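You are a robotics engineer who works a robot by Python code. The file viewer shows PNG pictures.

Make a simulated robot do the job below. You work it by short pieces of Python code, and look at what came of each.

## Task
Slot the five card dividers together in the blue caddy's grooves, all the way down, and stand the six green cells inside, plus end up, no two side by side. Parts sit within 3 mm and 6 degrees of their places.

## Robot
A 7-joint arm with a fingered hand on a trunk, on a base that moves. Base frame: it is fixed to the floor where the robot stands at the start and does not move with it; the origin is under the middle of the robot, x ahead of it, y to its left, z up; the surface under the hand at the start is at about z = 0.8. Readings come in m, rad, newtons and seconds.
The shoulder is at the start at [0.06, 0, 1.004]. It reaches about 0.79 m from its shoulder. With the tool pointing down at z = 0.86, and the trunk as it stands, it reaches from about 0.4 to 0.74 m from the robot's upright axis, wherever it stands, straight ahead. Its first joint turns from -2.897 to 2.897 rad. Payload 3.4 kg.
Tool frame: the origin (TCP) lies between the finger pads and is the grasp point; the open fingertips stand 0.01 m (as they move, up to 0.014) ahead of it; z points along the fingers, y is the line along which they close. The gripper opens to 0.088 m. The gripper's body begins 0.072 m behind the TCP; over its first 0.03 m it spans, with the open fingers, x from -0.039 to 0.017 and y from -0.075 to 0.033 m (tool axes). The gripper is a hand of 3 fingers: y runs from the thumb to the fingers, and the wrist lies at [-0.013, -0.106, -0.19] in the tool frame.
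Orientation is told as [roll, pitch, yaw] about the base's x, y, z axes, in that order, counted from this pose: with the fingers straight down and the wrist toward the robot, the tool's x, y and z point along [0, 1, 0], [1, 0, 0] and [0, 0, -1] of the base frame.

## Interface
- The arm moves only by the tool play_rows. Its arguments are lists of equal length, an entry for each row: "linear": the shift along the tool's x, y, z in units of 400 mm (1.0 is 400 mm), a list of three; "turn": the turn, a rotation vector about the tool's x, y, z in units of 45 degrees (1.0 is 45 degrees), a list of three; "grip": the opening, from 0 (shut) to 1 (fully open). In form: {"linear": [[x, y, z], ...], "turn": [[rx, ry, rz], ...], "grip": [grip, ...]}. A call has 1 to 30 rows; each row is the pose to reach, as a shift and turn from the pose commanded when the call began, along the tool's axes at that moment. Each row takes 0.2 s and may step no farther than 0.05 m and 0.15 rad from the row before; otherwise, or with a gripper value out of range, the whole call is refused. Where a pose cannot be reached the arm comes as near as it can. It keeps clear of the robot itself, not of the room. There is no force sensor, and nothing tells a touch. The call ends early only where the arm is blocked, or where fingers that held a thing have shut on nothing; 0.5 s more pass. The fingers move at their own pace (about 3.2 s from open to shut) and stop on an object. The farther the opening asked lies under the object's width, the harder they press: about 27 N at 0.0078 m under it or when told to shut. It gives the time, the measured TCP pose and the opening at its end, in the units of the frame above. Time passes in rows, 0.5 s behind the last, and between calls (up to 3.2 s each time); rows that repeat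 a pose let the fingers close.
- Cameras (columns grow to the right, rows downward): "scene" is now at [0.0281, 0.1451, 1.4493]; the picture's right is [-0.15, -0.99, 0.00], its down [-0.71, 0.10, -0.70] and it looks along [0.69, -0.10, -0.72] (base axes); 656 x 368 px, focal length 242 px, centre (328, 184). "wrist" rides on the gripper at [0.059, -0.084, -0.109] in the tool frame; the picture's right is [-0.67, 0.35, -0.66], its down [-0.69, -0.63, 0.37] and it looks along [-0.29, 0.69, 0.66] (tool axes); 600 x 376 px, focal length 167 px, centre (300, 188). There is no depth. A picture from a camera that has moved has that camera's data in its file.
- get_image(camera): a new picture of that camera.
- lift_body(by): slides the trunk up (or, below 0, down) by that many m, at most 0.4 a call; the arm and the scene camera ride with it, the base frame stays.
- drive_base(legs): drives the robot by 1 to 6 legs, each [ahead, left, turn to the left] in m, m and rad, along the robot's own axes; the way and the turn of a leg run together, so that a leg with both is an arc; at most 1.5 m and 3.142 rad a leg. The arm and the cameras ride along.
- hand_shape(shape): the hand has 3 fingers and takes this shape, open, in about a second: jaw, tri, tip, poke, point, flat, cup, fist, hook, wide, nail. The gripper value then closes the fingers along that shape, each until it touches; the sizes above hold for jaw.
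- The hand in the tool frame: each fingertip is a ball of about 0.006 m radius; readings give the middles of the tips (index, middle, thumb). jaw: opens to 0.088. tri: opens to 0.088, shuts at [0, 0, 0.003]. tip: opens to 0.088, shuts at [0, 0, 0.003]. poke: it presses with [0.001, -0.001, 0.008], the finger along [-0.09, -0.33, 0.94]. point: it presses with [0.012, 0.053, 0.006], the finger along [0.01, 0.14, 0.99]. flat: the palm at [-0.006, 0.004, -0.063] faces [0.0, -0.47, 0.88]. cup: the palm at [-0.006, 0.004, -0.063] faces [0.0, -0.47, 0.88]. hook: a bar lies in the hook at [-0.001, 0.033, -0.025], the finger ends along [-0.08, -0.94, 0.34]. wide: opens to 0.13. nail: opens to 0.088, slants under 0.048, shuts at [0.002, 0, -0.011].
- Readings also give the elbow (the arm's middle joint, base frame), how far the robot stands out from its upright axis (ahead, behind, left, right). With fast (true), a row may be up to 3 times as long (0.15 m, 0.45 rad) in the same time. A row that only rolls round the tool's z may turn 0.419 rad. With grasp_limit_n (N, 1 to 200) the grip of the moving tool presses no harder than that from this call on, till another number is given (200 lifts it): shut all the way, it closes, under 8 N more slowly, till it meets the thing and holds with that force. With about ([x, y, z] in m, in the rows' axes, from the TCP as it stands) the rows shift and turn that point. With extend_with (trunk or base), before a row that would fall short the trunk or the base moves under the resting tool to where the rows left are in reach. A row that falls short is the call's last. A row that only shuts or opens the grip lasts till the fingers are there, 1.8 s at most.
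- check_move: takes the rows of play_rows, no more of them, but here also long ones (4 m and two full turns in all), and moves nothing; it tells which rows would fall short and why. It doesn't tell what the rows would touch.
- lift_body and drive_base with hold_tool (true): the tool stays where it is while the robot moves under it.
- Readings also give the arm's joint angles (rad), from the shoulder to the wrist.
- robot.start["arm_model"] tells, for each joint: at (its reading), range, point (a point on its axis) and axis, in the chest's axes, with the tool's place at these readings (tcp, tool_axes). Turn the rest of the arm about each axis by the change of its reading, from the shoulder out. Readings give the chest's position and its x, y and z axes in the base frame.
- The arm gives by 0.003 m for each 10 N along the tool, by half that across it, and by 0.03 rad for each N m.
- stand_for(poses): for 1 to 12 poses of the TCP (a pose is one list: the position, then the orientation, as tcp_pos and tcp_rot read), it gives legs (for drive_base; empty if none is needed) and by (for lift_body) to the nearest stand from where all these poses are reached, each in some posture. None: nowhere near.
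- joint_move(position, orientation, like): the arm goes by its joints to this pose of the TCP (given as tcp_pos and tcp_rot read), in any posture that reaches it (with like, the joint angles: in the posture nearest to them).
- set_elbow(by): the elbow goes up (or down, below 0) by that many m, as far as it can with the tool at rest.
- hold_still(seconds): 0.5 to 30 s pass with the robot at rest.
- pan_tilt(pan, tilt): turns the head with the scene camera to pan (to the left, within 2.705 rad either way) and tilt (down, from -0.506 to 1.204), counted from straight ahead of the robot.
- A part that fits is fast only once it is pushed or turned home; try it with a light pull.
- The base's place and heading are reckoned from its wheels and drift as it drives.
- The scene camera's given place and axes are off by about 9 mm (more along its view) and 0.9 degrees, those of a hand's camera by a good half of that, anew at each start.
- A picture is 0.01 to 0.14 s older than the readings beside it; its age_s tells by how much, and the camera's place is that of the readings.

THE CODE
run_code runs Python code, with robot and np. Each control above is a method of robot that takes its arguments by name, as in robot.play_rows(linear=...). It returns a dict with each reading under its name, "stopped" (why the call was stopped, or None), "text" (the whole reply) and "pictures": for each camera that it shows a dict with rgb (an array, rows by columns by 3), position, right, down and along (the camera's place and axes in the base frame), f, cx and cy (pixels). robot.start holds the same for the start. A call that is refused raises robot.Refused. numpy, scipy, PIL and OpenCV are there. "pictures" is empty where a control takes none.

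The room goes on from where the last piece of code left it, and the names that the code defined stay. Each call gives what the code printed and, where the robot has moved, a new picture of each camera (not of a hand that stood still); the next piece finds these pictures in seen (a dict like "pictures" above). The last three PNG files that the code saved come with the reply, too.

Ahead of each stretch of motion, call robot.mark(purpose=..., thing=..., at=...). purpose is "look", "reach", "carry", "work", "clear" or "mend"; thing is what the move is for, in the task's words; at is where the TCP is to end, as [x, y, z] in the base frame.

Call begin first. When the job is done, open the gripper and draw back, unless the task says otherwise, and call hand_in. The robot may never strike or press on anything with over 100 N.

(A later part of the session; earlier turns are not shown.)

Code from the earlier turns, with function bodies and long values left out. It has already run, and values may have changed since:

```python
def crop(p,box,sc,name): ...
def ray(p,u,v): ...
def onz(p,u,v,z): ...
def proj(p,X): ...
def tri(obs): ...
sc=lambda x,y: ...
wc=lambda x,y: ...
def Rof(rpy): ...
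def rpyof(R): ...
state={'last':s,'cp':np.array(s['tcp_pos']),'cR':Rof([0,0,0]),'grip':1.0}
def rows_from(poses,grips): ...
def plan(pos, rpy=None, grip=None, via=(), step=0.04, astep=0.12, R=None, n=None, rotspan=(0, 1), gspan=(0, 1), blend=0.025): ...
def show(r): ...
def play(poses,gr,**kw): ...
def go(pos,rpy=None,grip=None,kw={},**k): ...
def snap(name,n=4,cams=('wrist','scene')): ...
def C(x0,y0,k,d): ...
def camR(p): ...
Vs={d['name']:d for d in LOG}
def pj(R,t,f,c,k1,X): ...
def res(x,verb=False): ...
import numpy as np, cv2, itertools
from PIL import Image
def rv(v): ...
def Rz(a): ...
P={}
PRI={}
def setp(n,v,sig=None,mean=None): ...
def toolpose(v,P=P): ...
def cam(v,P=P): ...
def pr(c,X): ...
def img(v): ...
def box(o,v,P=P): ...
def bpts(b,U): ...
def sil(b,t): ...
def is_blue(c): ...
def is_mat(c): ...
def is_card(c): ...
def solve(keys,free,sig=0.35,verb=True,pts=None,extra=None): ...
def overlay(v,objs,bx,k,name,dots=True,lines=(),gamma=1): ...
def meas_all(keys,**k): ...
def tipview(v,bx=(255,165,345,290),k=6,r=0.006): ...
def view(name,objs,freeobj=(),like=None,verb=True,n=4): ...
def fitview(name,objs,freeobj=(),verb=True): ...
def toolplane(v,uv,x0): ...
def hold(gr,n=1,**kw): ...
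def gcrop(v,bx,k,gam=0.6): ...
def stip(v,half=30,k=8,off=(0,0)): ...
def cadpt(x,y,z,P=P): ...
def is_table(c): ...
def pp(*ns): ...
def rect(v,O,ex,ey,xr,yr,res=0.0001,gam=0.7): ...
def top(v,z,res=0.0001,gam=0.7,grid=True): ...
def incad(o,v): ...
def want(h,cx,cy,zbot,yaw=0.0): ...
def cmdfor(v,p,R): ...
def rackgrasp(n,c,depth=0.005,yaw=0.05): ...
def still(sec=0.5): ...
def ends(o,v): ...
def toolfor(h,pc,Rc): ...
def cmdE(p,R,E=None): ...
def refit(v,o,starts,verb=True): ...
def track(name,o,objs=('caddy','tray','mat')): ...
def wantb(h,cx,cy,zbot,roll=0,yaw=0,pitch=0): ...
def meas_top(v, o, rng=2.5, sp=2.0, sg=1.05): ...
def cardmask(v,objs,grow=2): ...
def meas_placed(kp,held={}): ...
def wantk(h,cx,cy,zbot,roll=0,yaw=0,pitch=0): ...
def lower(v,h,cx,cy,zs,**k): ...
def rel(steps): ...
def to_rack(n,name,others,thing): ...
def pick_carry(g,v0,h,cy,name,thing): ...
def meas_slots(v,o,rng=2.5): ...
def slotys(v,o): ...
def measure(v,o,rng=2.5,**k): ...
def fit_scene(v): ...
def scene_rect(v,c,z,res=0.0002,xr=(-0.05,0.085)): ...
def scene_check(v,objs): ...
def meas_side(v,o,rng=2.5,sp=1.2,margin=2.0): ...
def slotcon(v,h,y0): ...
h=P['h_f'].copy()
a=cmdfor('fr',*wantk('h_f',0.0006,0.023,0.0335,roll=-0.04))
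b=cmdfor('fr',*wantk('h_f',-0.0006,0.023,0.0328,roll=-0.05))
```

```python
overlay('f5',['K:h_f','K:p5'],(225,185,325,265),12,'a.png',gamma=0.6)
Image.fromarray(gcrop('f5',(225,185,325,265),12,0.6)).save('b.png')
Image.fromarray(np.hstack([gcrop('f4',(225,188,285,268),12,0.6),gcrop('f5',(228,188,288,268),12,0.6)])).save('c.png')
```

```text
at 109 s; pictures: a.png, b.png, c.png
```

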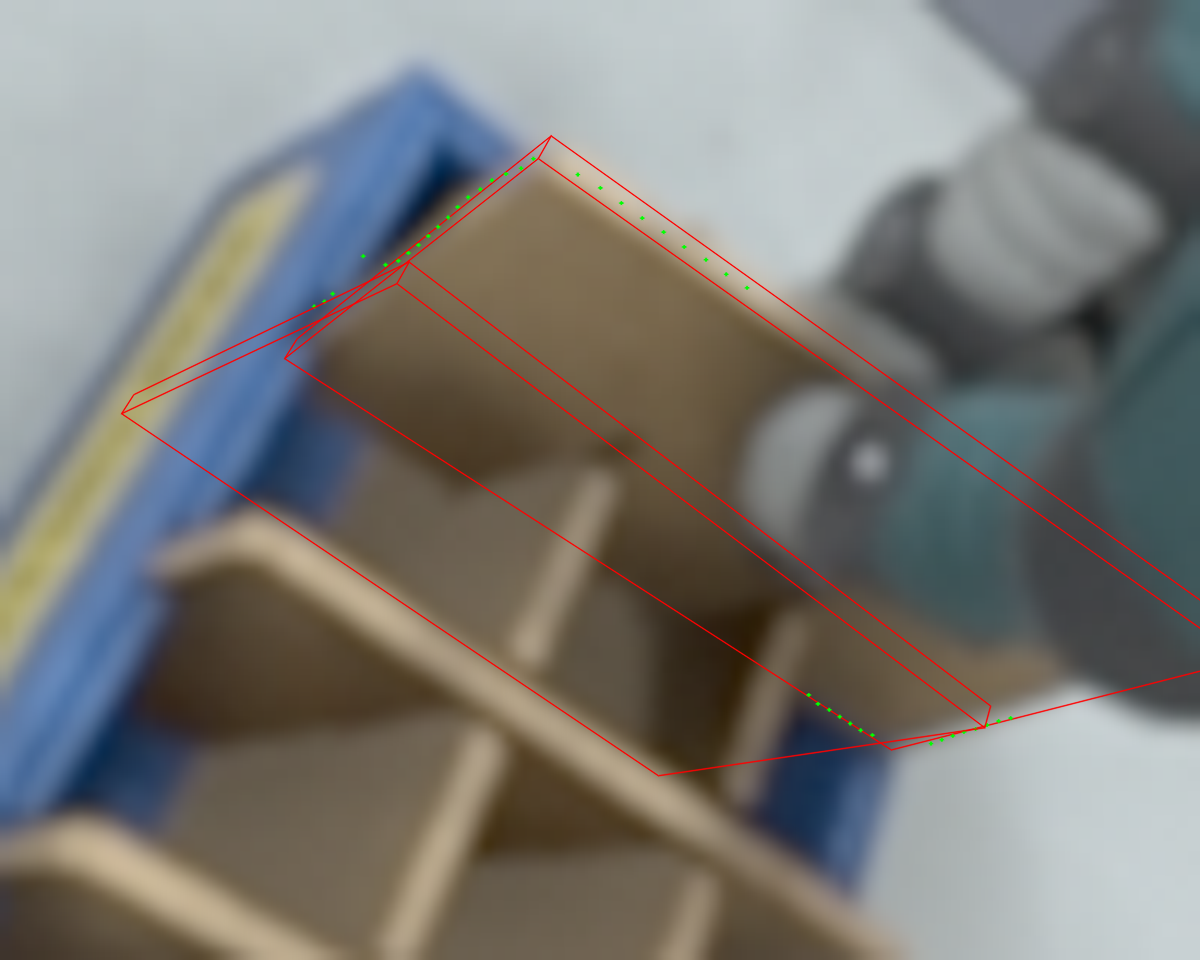

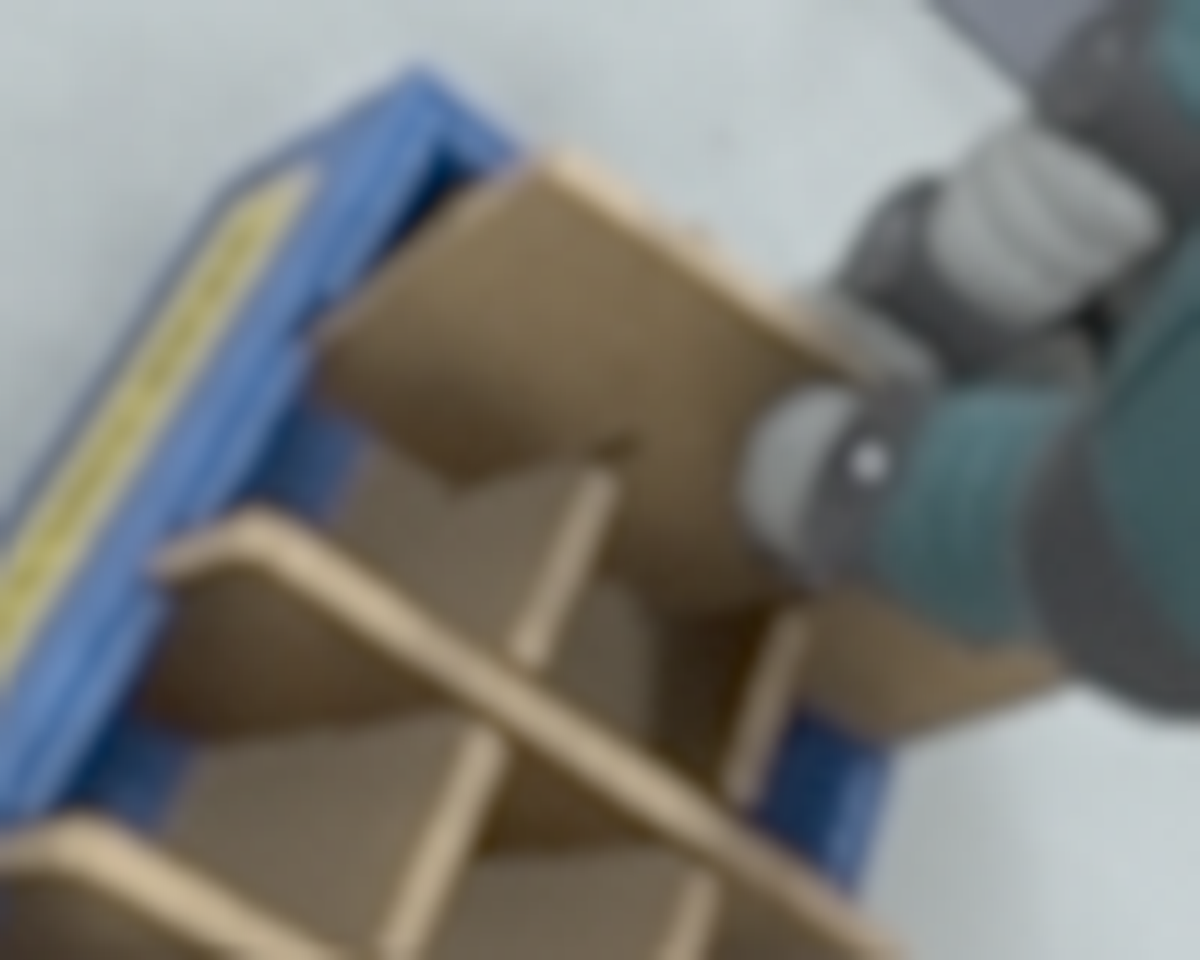

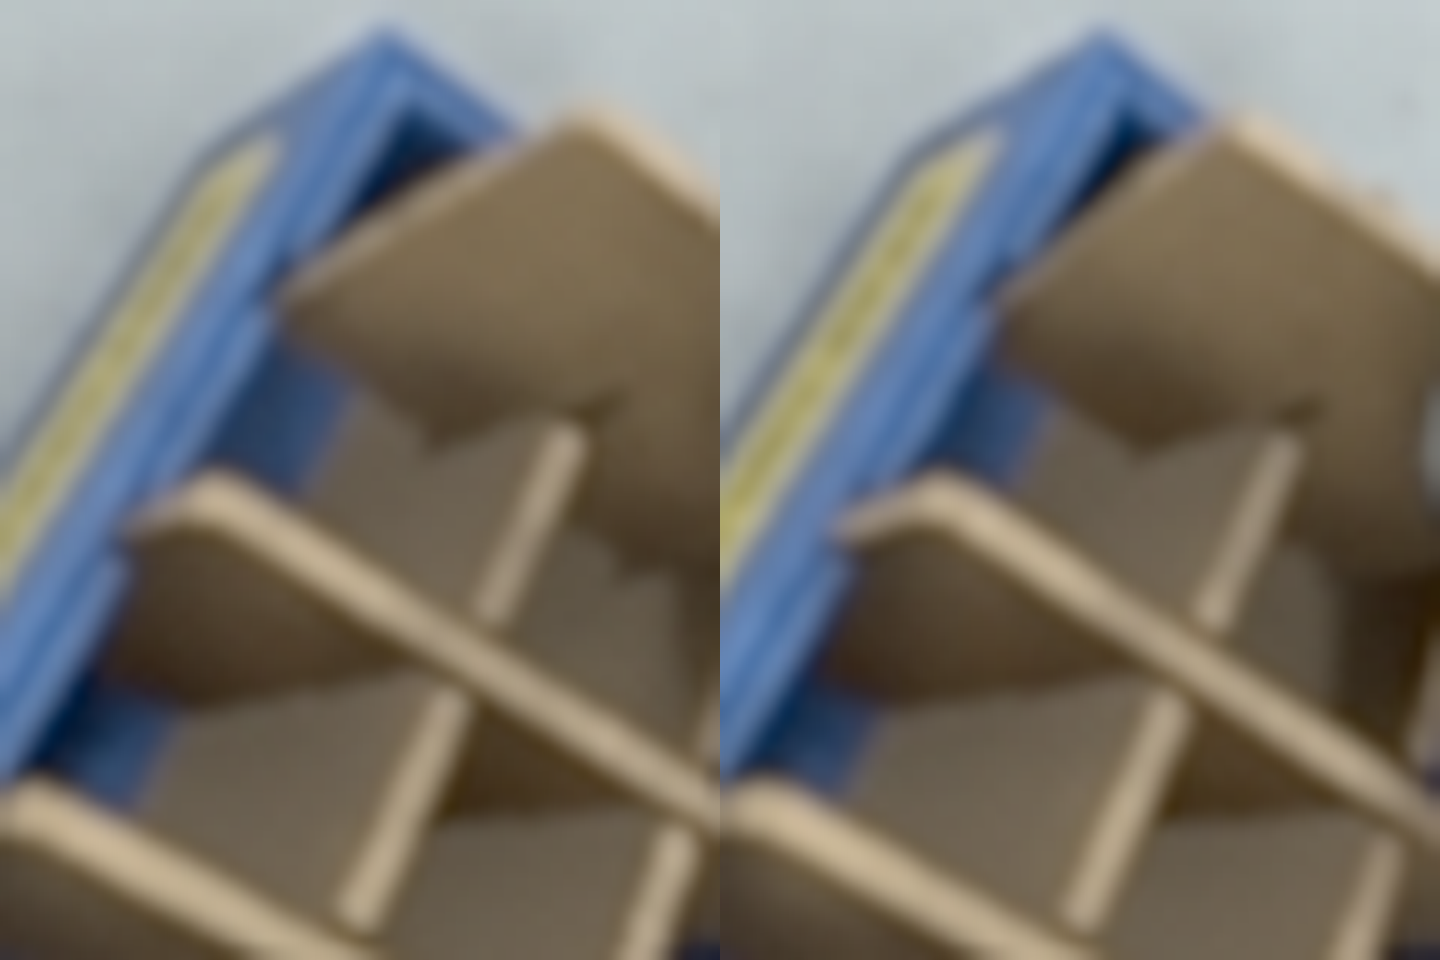

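```python
print(list(Vs.keys()))
def cardrect(v,o,L=0.0698,res=0.0001,gam=0.6):
    b=box(o,v)
    c=cam(v)
    # face toward camera
    f=0 if np.linalg.norm(bpts(b,np.array([0,.5,.5]))-c[1])<np.linalg.norm(bpts(b,np.array([1,.5,.5]))-c[1]) else 1
    O=bpts(b,np.array([f,.5,1]));ex=bpts(b,np.array([f,0,1]))-O;ex/=np.linalg.norm(ex);ey=bpts(b,np.array([f,.5,0]))-O;ey/=np.linalg.norm(ey)
    im=rect(v,O,ex,ey,(-.052,.052),(-.005,.056),res,gam).copy()
    for x in np.arange(-50,51,10): cv2.line(im,(int((x+52)*10),0),(int((x+52)*10),12),(255,0,0),1)
    for y in np.arange(0,51,10): cv2.line(im,(0,int((y+5)*10)),(12,int((y+5)*10)),(255,0,0),1)
    return im
Image.fromarray(np.vstack([cardrect('f5','K:h_f'),cardrect('d2','K:h_d')])).save('a.png')
Image.fromarray(np.vstack([cardrect('c1','L:h_c'),cardrect('b2','L:h_b')])).save('b.png')
Image.fromarray(np.vstack([cardrect('d0','K:h_d'),cardrect('e2','K:h_e')])).save('c.png')
```

```text
['start', 'v1', 'v2', 'v3', 'v4', 'v5', 'v6', 'v7', 'v8', 'v9', 'v10', 'a1', 'a2', 'a3', 'a4', 'a5', 'a6', 'b0', 'b1', 'b2', 'b3', 'b30', 'b31', 'b32', 'b33', 'b4', 'b5', 'b6', 'b7', 'b8', 'b9', 'b10', 'b11', 'b12', 'b13', 'b14', 'b15', 'c0', 'c1', 'c2', 'c3', 'c4', 'c5', 'c6', 'c7', 'd0', 'd2', 'd3', 'd4', 'd5', 'd6', 'd7', 'd8', 'e0', 'e2', 'e3', 'e4', 'e5', 'e6', 'e7', 'e8', 'e9', 'f0', 'f1', 'f2', 'f3', 'f4', 'f5']
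at 109 s; pictures: a.png, b.png, c.png
```

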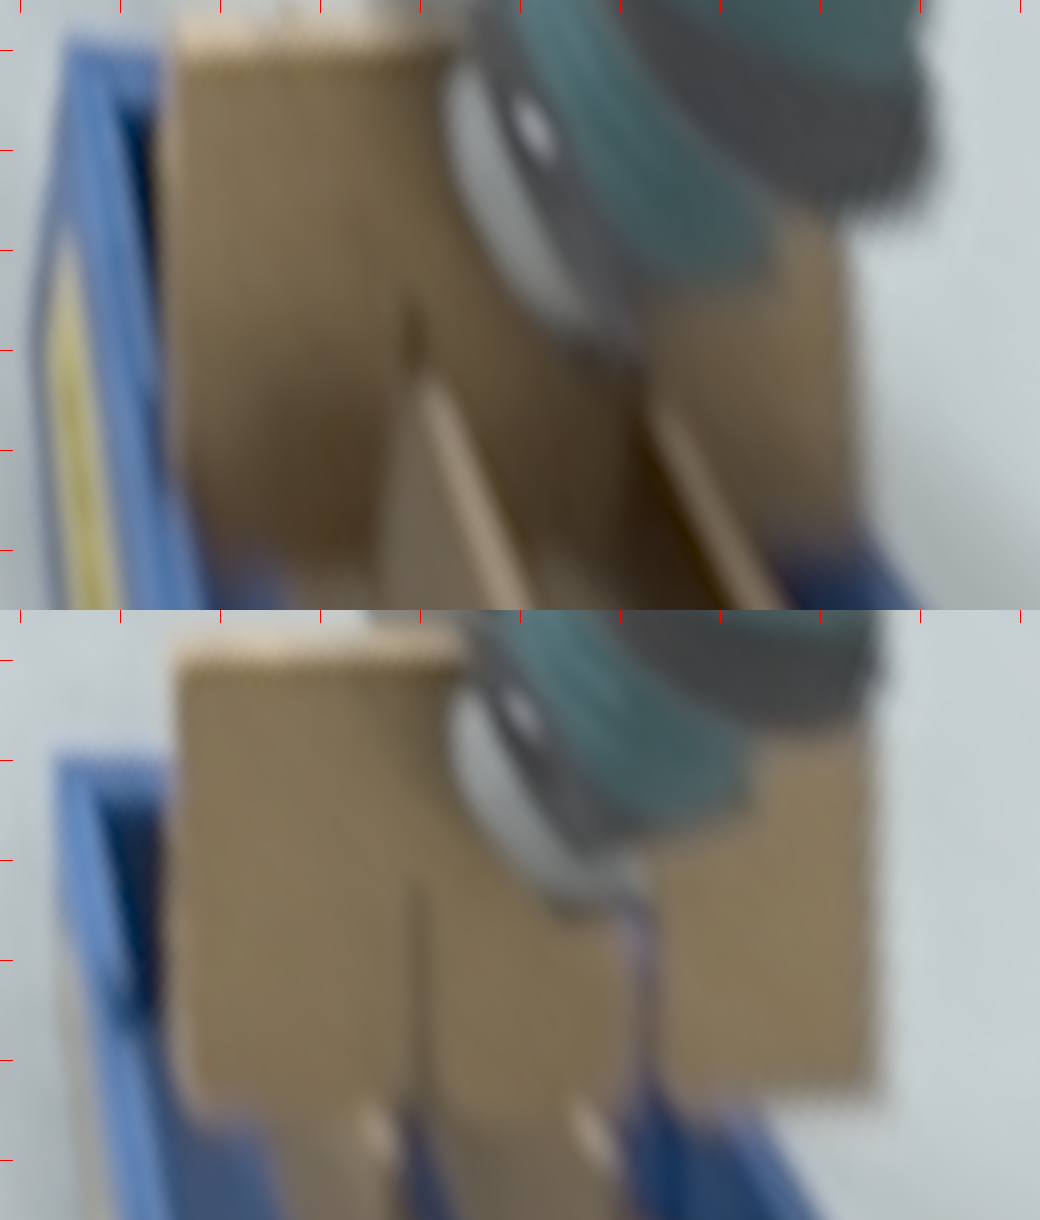

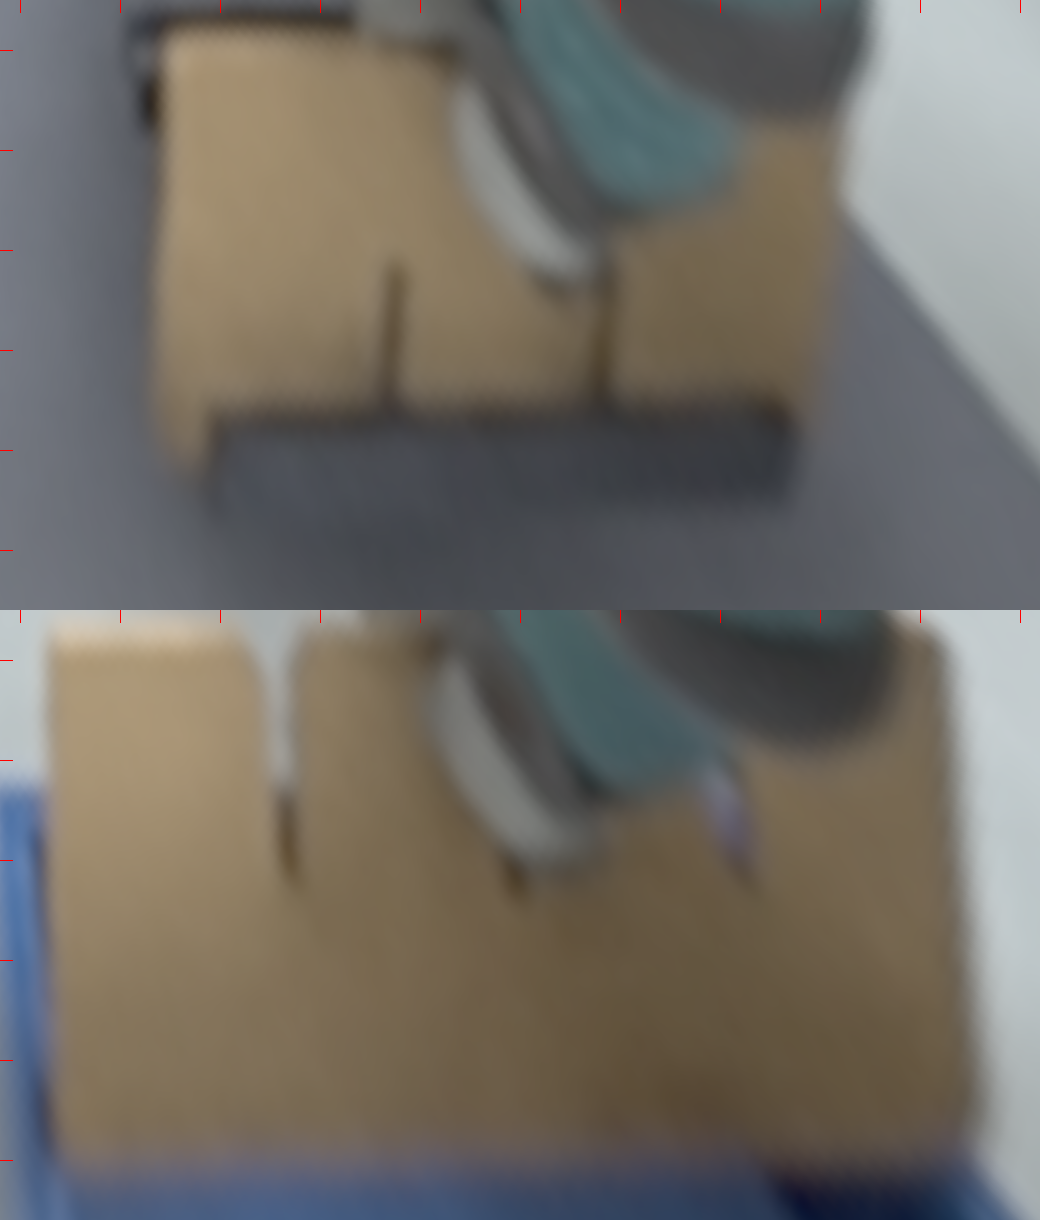

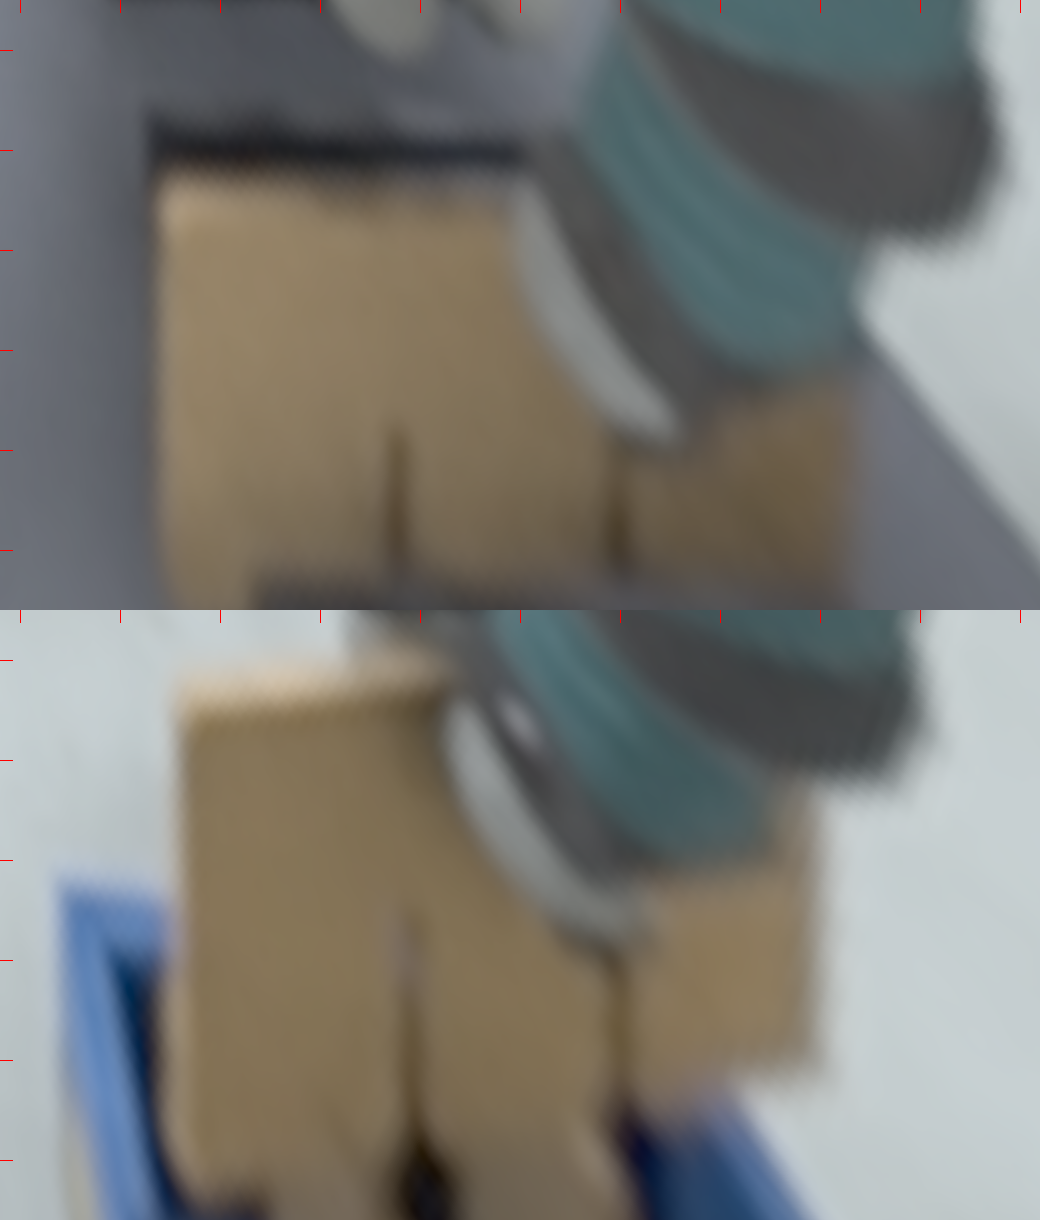

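```python
def patch(v,z,xr,yr,res=0.00004,gam=0.6,marks=()):
    R=Rz(P['cad'][2]);im=rect(v,cadpt(0,0,z),-R[:,1],-R[:,0],(-yr[1],-yr[0]),(-xr[1],-xr[0]),res,gam).copy()
    for y in np.arange(np.ceil(yr[0]*1e3),yr[1]*1e3,1):
        u=int((yr[1]-y*1e-3)/res);cv2.line(im,(u,0),(u,14 if y%5==0 else 6),(255,0,0),1)
    for x in np.arange(np.ceil(xr[0]*1e3),xr[1]*1e3,1):
        u=int((xr[1]-x*1e-3)/res);cv2.line(im,(0,u),(14 if x%5==0 else 6,u),(255,0,0),1)
    for y in marks:
        u=int((yr[1]-y)/res)
        for k in range(0,im.shape[0],16): im[k:k+3,u]=(255,0,0)
    cv2.putText(im,v,(20,40),0,0.8,(255,255,0),2)
    return im
vs=['d7','e2','e4','f1','f4','f5']
rows=[np.hstack([patch(v,0.0373,(-0.041,-0.025),(0.0127,0.0327),marks=[0.0227]) for v in vs[i:i+3]]) for i in (0,3)]
Image.fromarray(np.vstack(rows)).save('a.png')
rows=[np.hstack([patch(v,0.0373,(0.025,0.041),(0.0127,0.0327),marks=[0.0227]) for v in vs[i:i+3]]) for i in (0,3)]
Image.fromarray(np.vstack(rows)).save('b.png')
rows=[np.hstack([patch('f5',0.0373,xr,(y-0.01,y+0.01),marks=[y]) [:400,:500] for y in (0.0227,0,-0.0227)]) for xr in ((0.025,0.041),(-0.041,-0.025))]
Image.fromarray(np.vstack(rows)).save('c.png')
```

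```text
at 109 s; pictures: a.png, b.png, c.png
```

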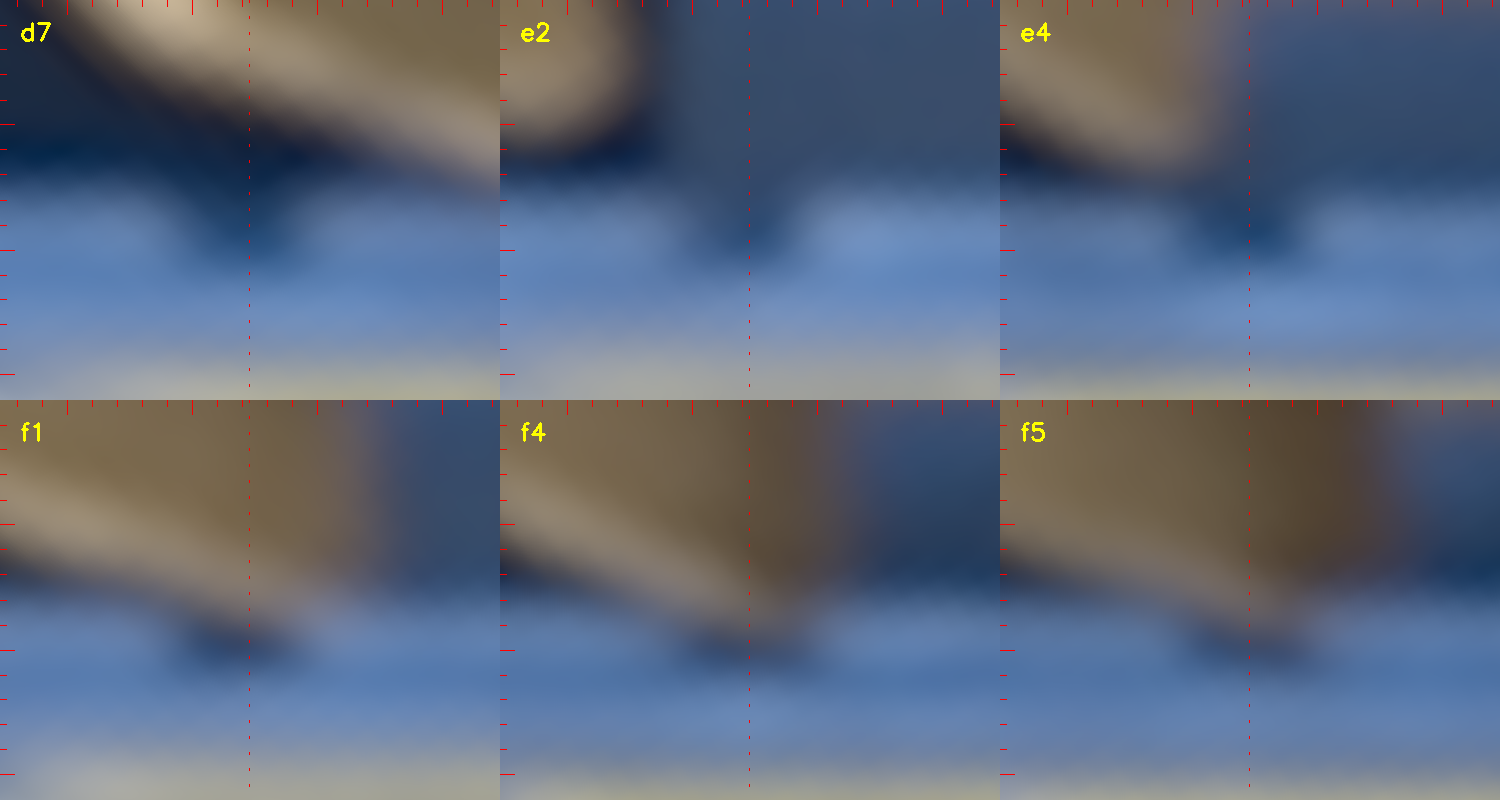

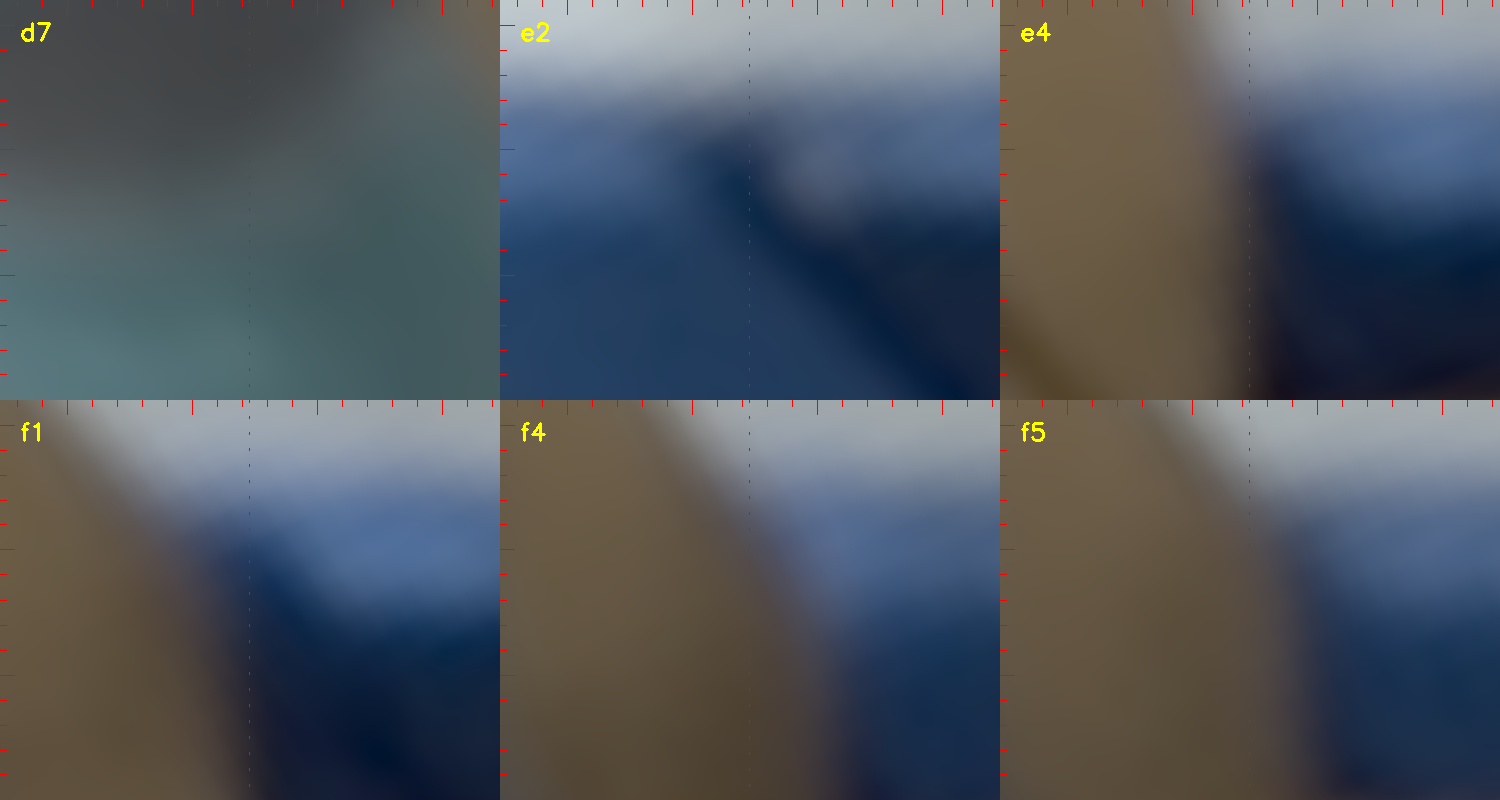

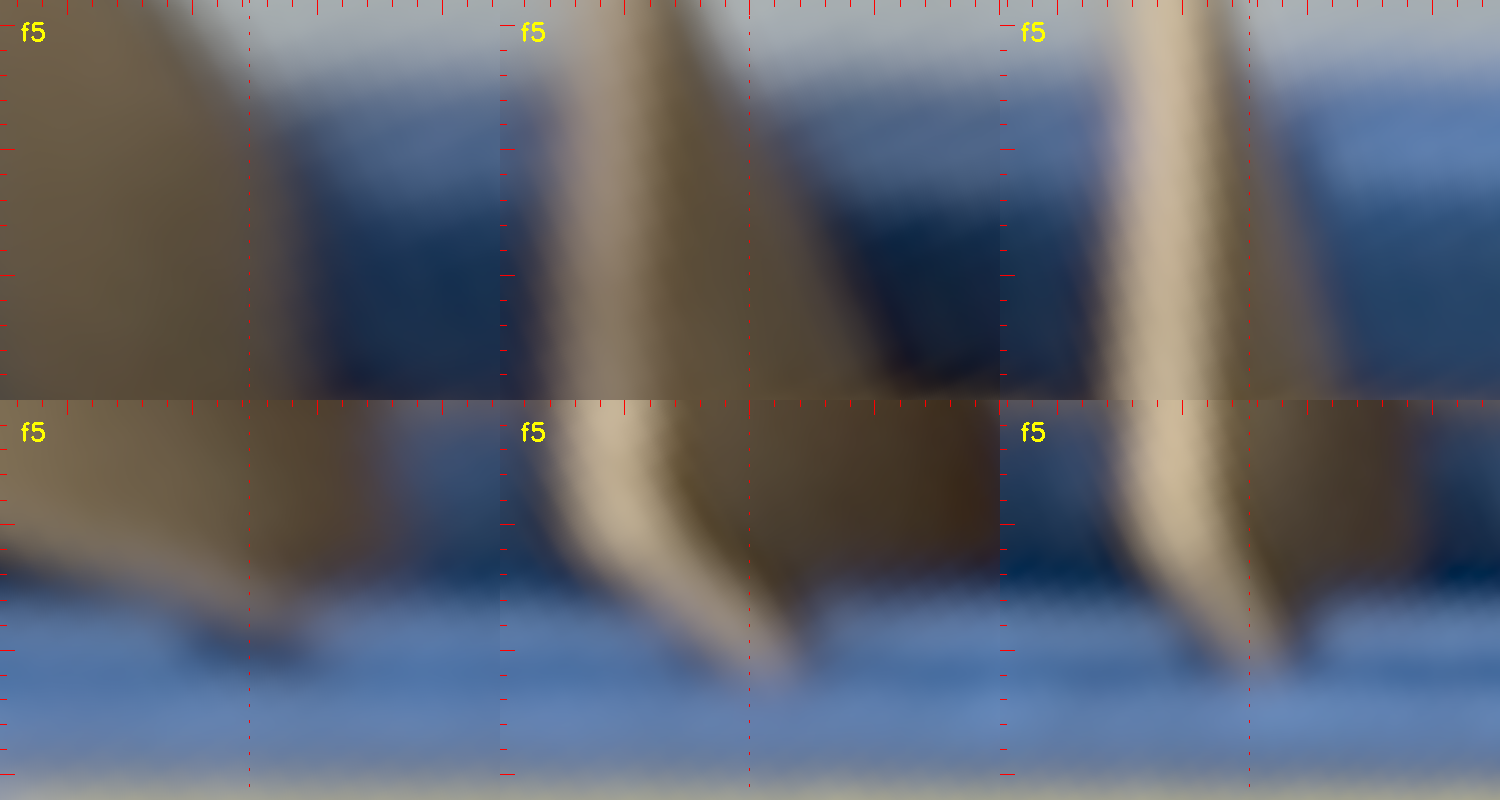

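```python
def strip(vs,y0,res=0.00006):
    return np.vstack([np.hstack([patch(v,0.0373,xr,(y0-0.009,y0+0.009),res=res,marks=[y0])[:260,:295] for v in vs]) for xr in ((0.025,0.041),(-0.041,-0.025))])
Image.fromarray(np.vstack([strip(['e5','e6','e7','e8','e9'],0.0227),strip(['f0','f2','f3','f4','f5'],0.0227)])).save('a.png')
Image.fromarray(np.vstack([strip(['d3','d4','d5','d6','d7'],0),strip(['c3','c4','c5','c6','c7'],-0.0227)])).save('b.png')
for v in ['c3','c4','c5','c6','c7','d3','d4','d5','d6','d7','e4','e5','e6','e7','e8','e9','f0','f1','f2','f3','f4','f5']:
    p,R=toolpose(v);print(v,((p-cadpt(0,0,0))@Rz(P['cad'][2])*1e3).round(1),rpyof(R).round(3),(P['v_'+v][:3]*1e3).round(1),Vs[v]['r']['fingertips'])
```

```text
c3 [ -0.2 -21.8  96.4] [ 0.006 -0.094  1.629] [ 0.6 -0.9 -2.6] [[0.0052, 0.0047, 0.0046], [-0.0088, 0.0035, 0.0039], [-0.001, -0.0062, 0.0017]]
c4 [ -0.8 -20.   86.9] [ 0.007 -0.094  1.637] [ 0.3 -0.2 -1.7] [[0.0052, 0.0047, 0.0046], [-0.0088, 0.0035, 0.0039], [-0.001, -0.0062, 0.0017]]
c5 [ -0.5 -21.   74.6] [ 0.008 -0.094  1.637] [ 0.7 -0.7 -2. ] [[0.0052, 0.0047, 0.0046], [-0.0088, 0.0035, 0.0039], [-0.001, -0.0062, 0.0017]]
c6 [ -0.7 -21.   63.3] [ 0.007 -0.094  1.636] [ 0.8 -0.7 -1.3] [[0.0052, 0.0047, 0.0046], [-0.0088, 0.0035, 0.0039], [-0.001, -0.0062, 0.0017]]
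c7 [ -0.6 -20.9  63.3] [ 0.007 -0.094  1.636] [ 0.9 -0.5 -1.3] [[0.0049, 0.0108, 0.0039], [-0.0085, 0.0098, 0.0027], [-0.0002, -0.0105, 0.0025]]
d3 [-2.8  1.6 94.9] [ 0.021 -0.043  1.595] [-0.  -0.4 -2.7] [[0.0038, 0.0042, 0.0033], [-0.0081, 0.005, 0.0033], [-0.0008, -0.0055, 0.0034]]
d4 [-1.4  0.9 85.9] [ 0.021 -0.043  1.612] [-0.3 -0.7 -2.4] [[0.0055, 0.004, 0.0037], [-0.0081, 0.005, 0.0033], [-0.0008, -0.0055, 0.0034]]
d5 [-0.2  1.4 81.5] [ 0.    -0.049  1.583] [ 0.3  0.  -3. ] [[0.0055, 0.004, 0.0037], [-0.0081, 0.005, 0.0033], [-0.0008, -0.0055, 0.0034]]
d6 [-0.6  0.4 73.8] [ 0.002 -0.049  1.584] [ 0.1 -0.4 -2.7] [[0.0055, 0.004, 0.0037], [-0.0081, 0.005, 0.0033], [-0.0008, -0.0055, 0.0034]]
d7 [-1.5  0.1 62.8] [ 1.000e-03 -5.000e-02  1.583e+00] [-0.6 -0.7 -1.8] [[0.0055, 0.004, 0.0037], [-0.0081, 0.005, 0.0033], [-0.0008, -0.0055, 0.0034]]
e4 [-0.5 24.7 85.9] [-0.025 -0.003  1.426] [ 1.5 -1.1 -2.4] [[0.0053, 0.0031, 0.0037], [-0.0103, 0.0065, 0.0028], [-0.0009, -0.0063, 0.0014]]
e5 [-2.8 25.  75.9] [-0.026 -0.003  1.426] [ 0.1 -1.1 -0.4] [[0.0053, 0.0031, 0.0037], [-0.0103, 0.0065, 0.0028], [-0.0009, -0.0063, 0.0014]]
e6 [-2.3 24.3 80.1] [-0.002 -0.004  1.46 ] [ 0.8 -1.9 -2.6] [[0.0053, 0.0031, 0.0037], [-0.0103, 0.0065, 0.0028], [-0.0009, -0.0063, 0.0014]]
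e7 [-1.3 25.  75.7] [ 0.056 -0.013  1.474] [ 0.7 -0.7 -1.8] [[0.0053, 0.0031, 0.0037], [-0.0103, 0.0065, 0.0028], [0.0, -0.0046, 0.002]]
e8 [-0.8 23.2 74. ] [ 0.042 -0.056  1.486] [ 1.  -0.8  1. ] [[0.0052, 0.0037, 0.0042], [-0.0103, 0.0065, 0.0025], [0.0, -0.0046, 0.002]]
e9 [-1.7 23.5 75. ] [ 0.044 -0.053  1.486] [-0.1 -0.5 -3. ] [[0.0038, 0.0095, 0.0039], [-0.0103, 0.0086, 0.0034], [0.0003, -0.0099, 0.0022]]
f0 [-1.2 23.1 76.9] [ 0.002 -0.027  1.618] [-0.1 -0.6 -2.3] [[0.0041, 0.0023, 0.0033], [-0.0086, 0.0043, 0.0031], [0.0, -0.0069, 0.0014]]
f1 [-0.4 23.3 82.1] [ 0.002 -0.028  1.619] [ 0.7 -0.4 -2.1] [[0.0041, 0.0023, 0.0033], [-0.0086, 0.0043, 0.0031], [-0.0009, -0.0063, 0.0031]]
f2 [-1.3 25.1 82.2] [-0.015 -0.002  1.519] [ 0.1 -0.9 -1.2] [[0.0041, 0.0023, 0.0033], [-0.0086, 0.0043, 0.0031], [-0.0009, -0.0063, 0.0031]]
f3 [-0.3 25.3 76. ] [-0.025 -0.003  1.499] [ 0.9 -1.2 -0.9] [[0.0049, 0.0017, 0.0035], [-0.009, 0.005, 0.0031], [-0.0008, -0.0067, 0.002]]
f4 [-1.  26.3 74.7] [-0.027 -0.004  1.498] [ 1.1 -0.2  1.3] [[0.0049, 0.0017, 0.0035], [-0.0087, 0.0041, 0.0015], [-0.0008, -0.0067, 0.002]]
f5 [-4.3 25.4 74.2] [-0.055 -0.01   1.508] [-0.2 -0.7 -3.3] [[0.0049, 0.0017, 0.0035], [-0.0093, 0.0045, 0.0028], [-0.0008, -0.0067, 0.002]]
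at 109 s; pictures: a.png, b.png
```

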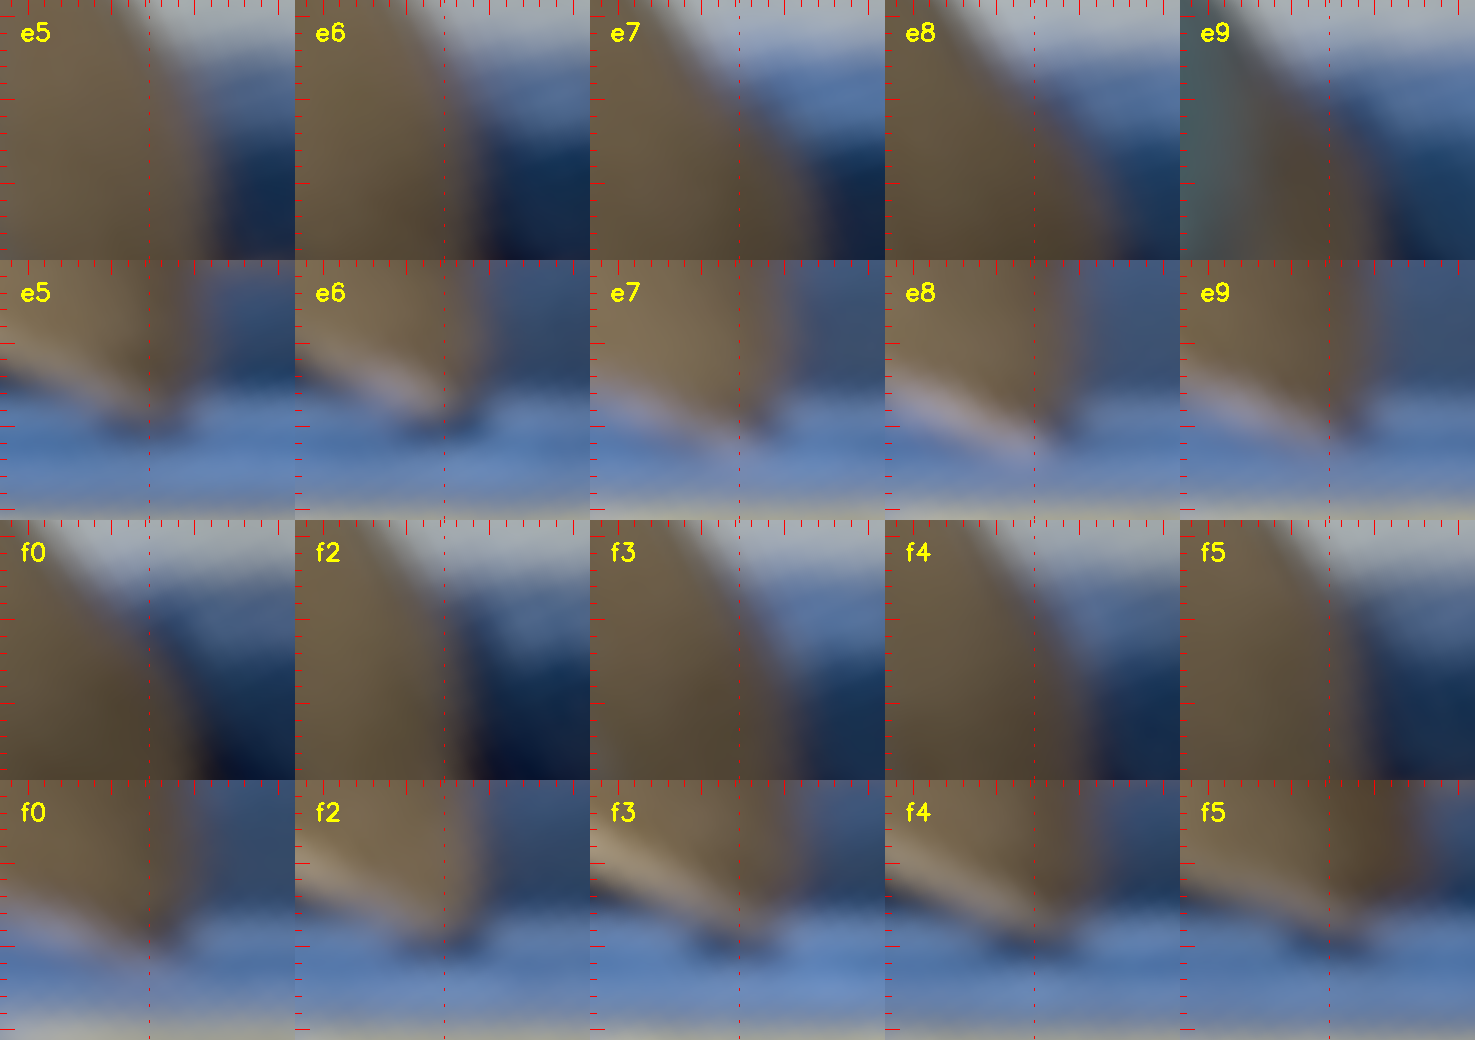

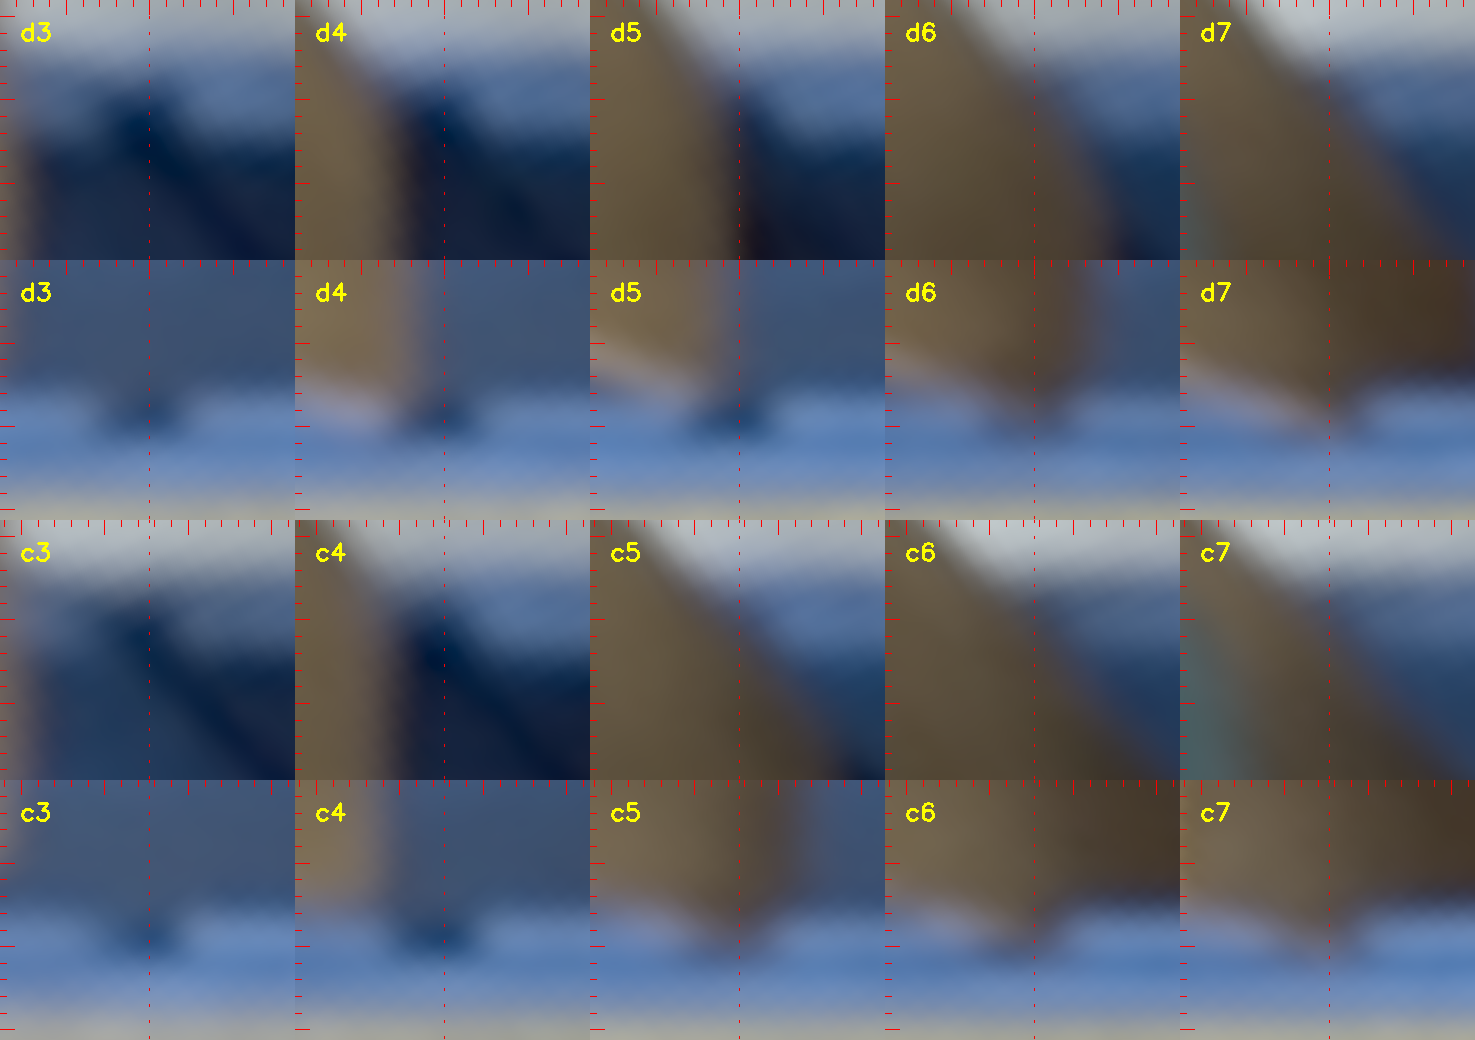

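```python
print(PRI.get('h_f'))
PRI['h_f']=(np.array([-2.4,-1.4,6.3,-40,0,112])*1e-3,np.array([.0004,.002,.002,.1,.01,.012]))
refit('f5','K:h_f',[np.array([-2.4,-1.4,6.3,r,0,112])*1e-3 for r in(-30,-50,-70,-90)])
overlay('f5',['K:h_f'],(225,185,325,265),12,'a.png',gamma=0.6)
Image.fromarray(cardrect('f5','K:h_f')).save('b.png')
```

```text
(array([-0.002 , -0.0012,  0.0052,  0.01  ,  0.    ,  0.1   ]), array([0.0007, 0.003 , 0.001 , 0.1   , 0.1   , 0.1   ]))
score 34.9 43
h_f [-2.4, -0.4, 6.6, -89.0, -3.0, 113.0]
K:h_f f5 {'botL': [-32.0, 23.0, 27.5], 'botR': [37.1, 23.0, 37.6], 'topL': [-39.1, 22.9, 75.8], 'topR': [30.0, 22.9, 85.9]}
at 109 s; pictures: a.png, b.png
```

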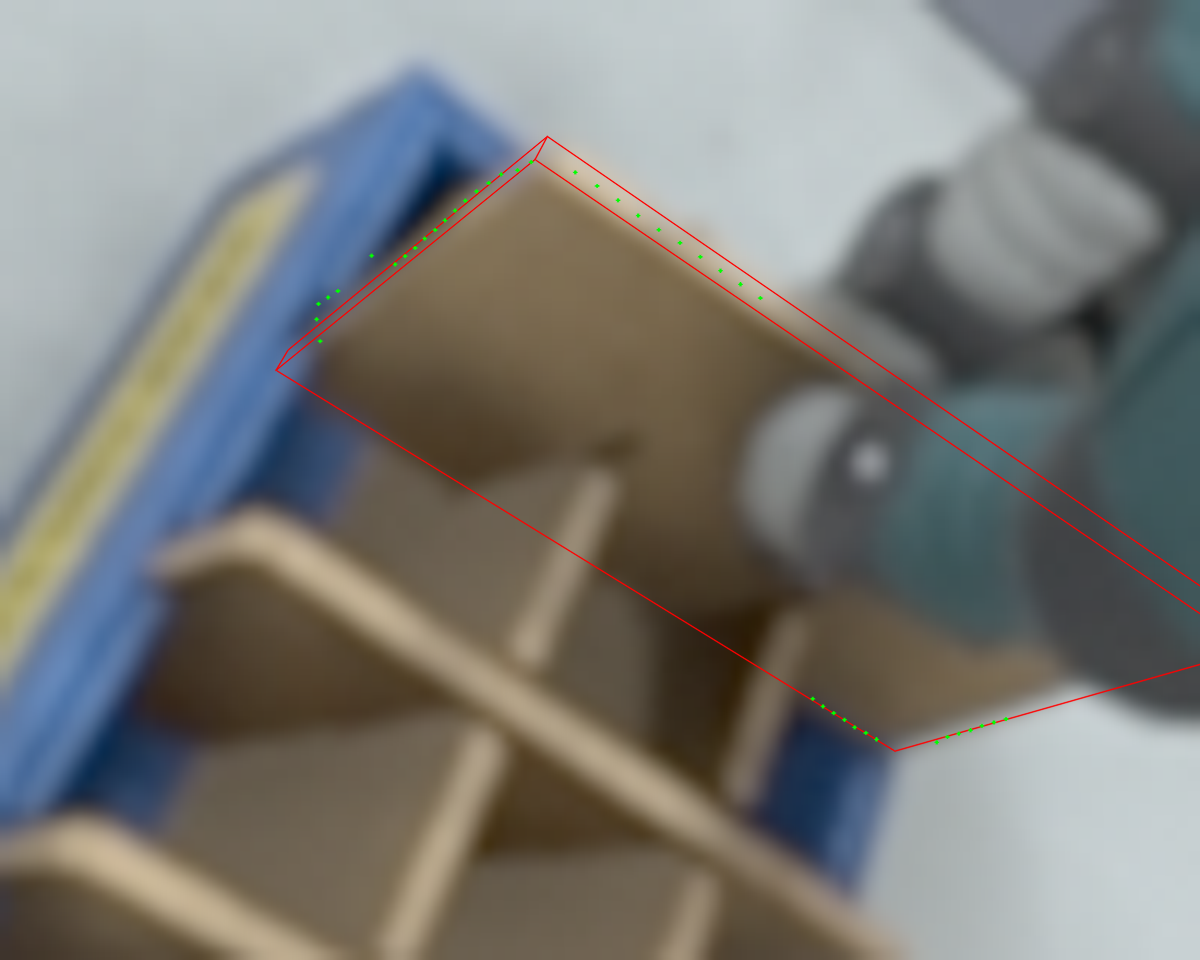

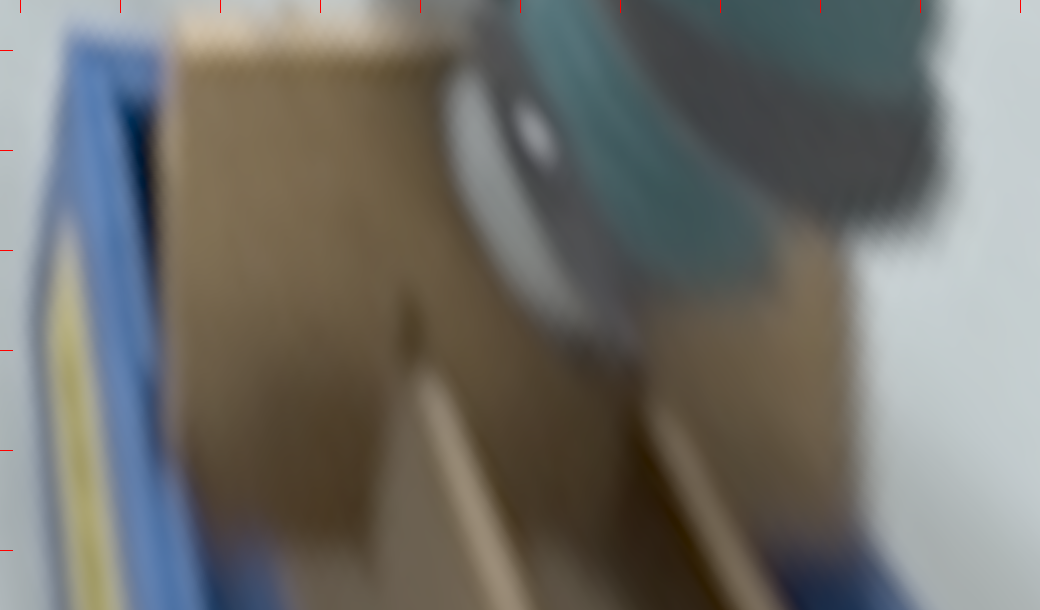

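```python
setp('v_fr',np.array([0.4,-0.7,-2.2,2.0,3.0,-1.0])*1e-3)
ps=[cmdfor('fr',*wantk('h_f',x,0.023,z,roll=r)) for x,z,r in[(0.0023,0.0365,-0.08),(0.0005,0.0405,0),(0,0.0375,0)]]
for p,R in ps: print(p.round(4),rpyof(R).round(3))
robot.mark(purpose='mend',thing='card divider',at=[float(x) for x in ps[-1][0]])
play(ps,[0]*3)
PRI['h_f']=(P['h_f'].copy(),np.array([.0005,.002,.001,.1,.03,.03]))
e=track('f6','K:h_f',('caddy','mat'))
overlay('f6',['K:h_f'],(225,185,325,265),12,'a.png',gamma=0.6)
Image.fromarray(strip(['f2','f5','f6','e7'],0.0227)).save('b.png')
```

```text
[0.4946 0.1238 0.8824] [6.000e-03 1.000e-03 1.509e+00]
[0.4961 0.1239 0.8866] [0.086 0.01  1.509]
[0.4956 0.1239 0.8836] [0.086 0.01  1.509]
t 110.5 stopped None pos [0.4967, 0.1242, 0.8807] rot [0.091, 0.011, 1.508] w 0.0 cmd [0.4956 0.1239 0.8836] [0.086 0.01  1.509]
   tips [[0.0054, 0.0034, 0.0026], [-0.0093, 0.0045, 0.0028], [0.0002, -0.0072, 0.0018]] q [0.693, 0.941, 1.119, 1.504, -0.209, 1.028, -1.218] chest [0.0006, 0.0005, 1.007]
reading-cmd [ 1.2  0.3 -2.2 -0.8  5.5 -0.9]
v_f6 [0.6, -0.5, -1.7, -1.2, 6.9, -0.2]
score 42.5 54
h_f [-2.2, -1.0, 7.3, -24.8, 26.6, 113.7]
K:h_f f6 {'botL': [-37.2, 21.9, 41.1], 'botR': [32.4, 22.0, 36.3], 'topL': [-33.8, 23.4, 89.8], 'topR': [35.8, 23.5, 84.9]}
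at 111 s; pictures: scene, wrist, a.png, b.png
```

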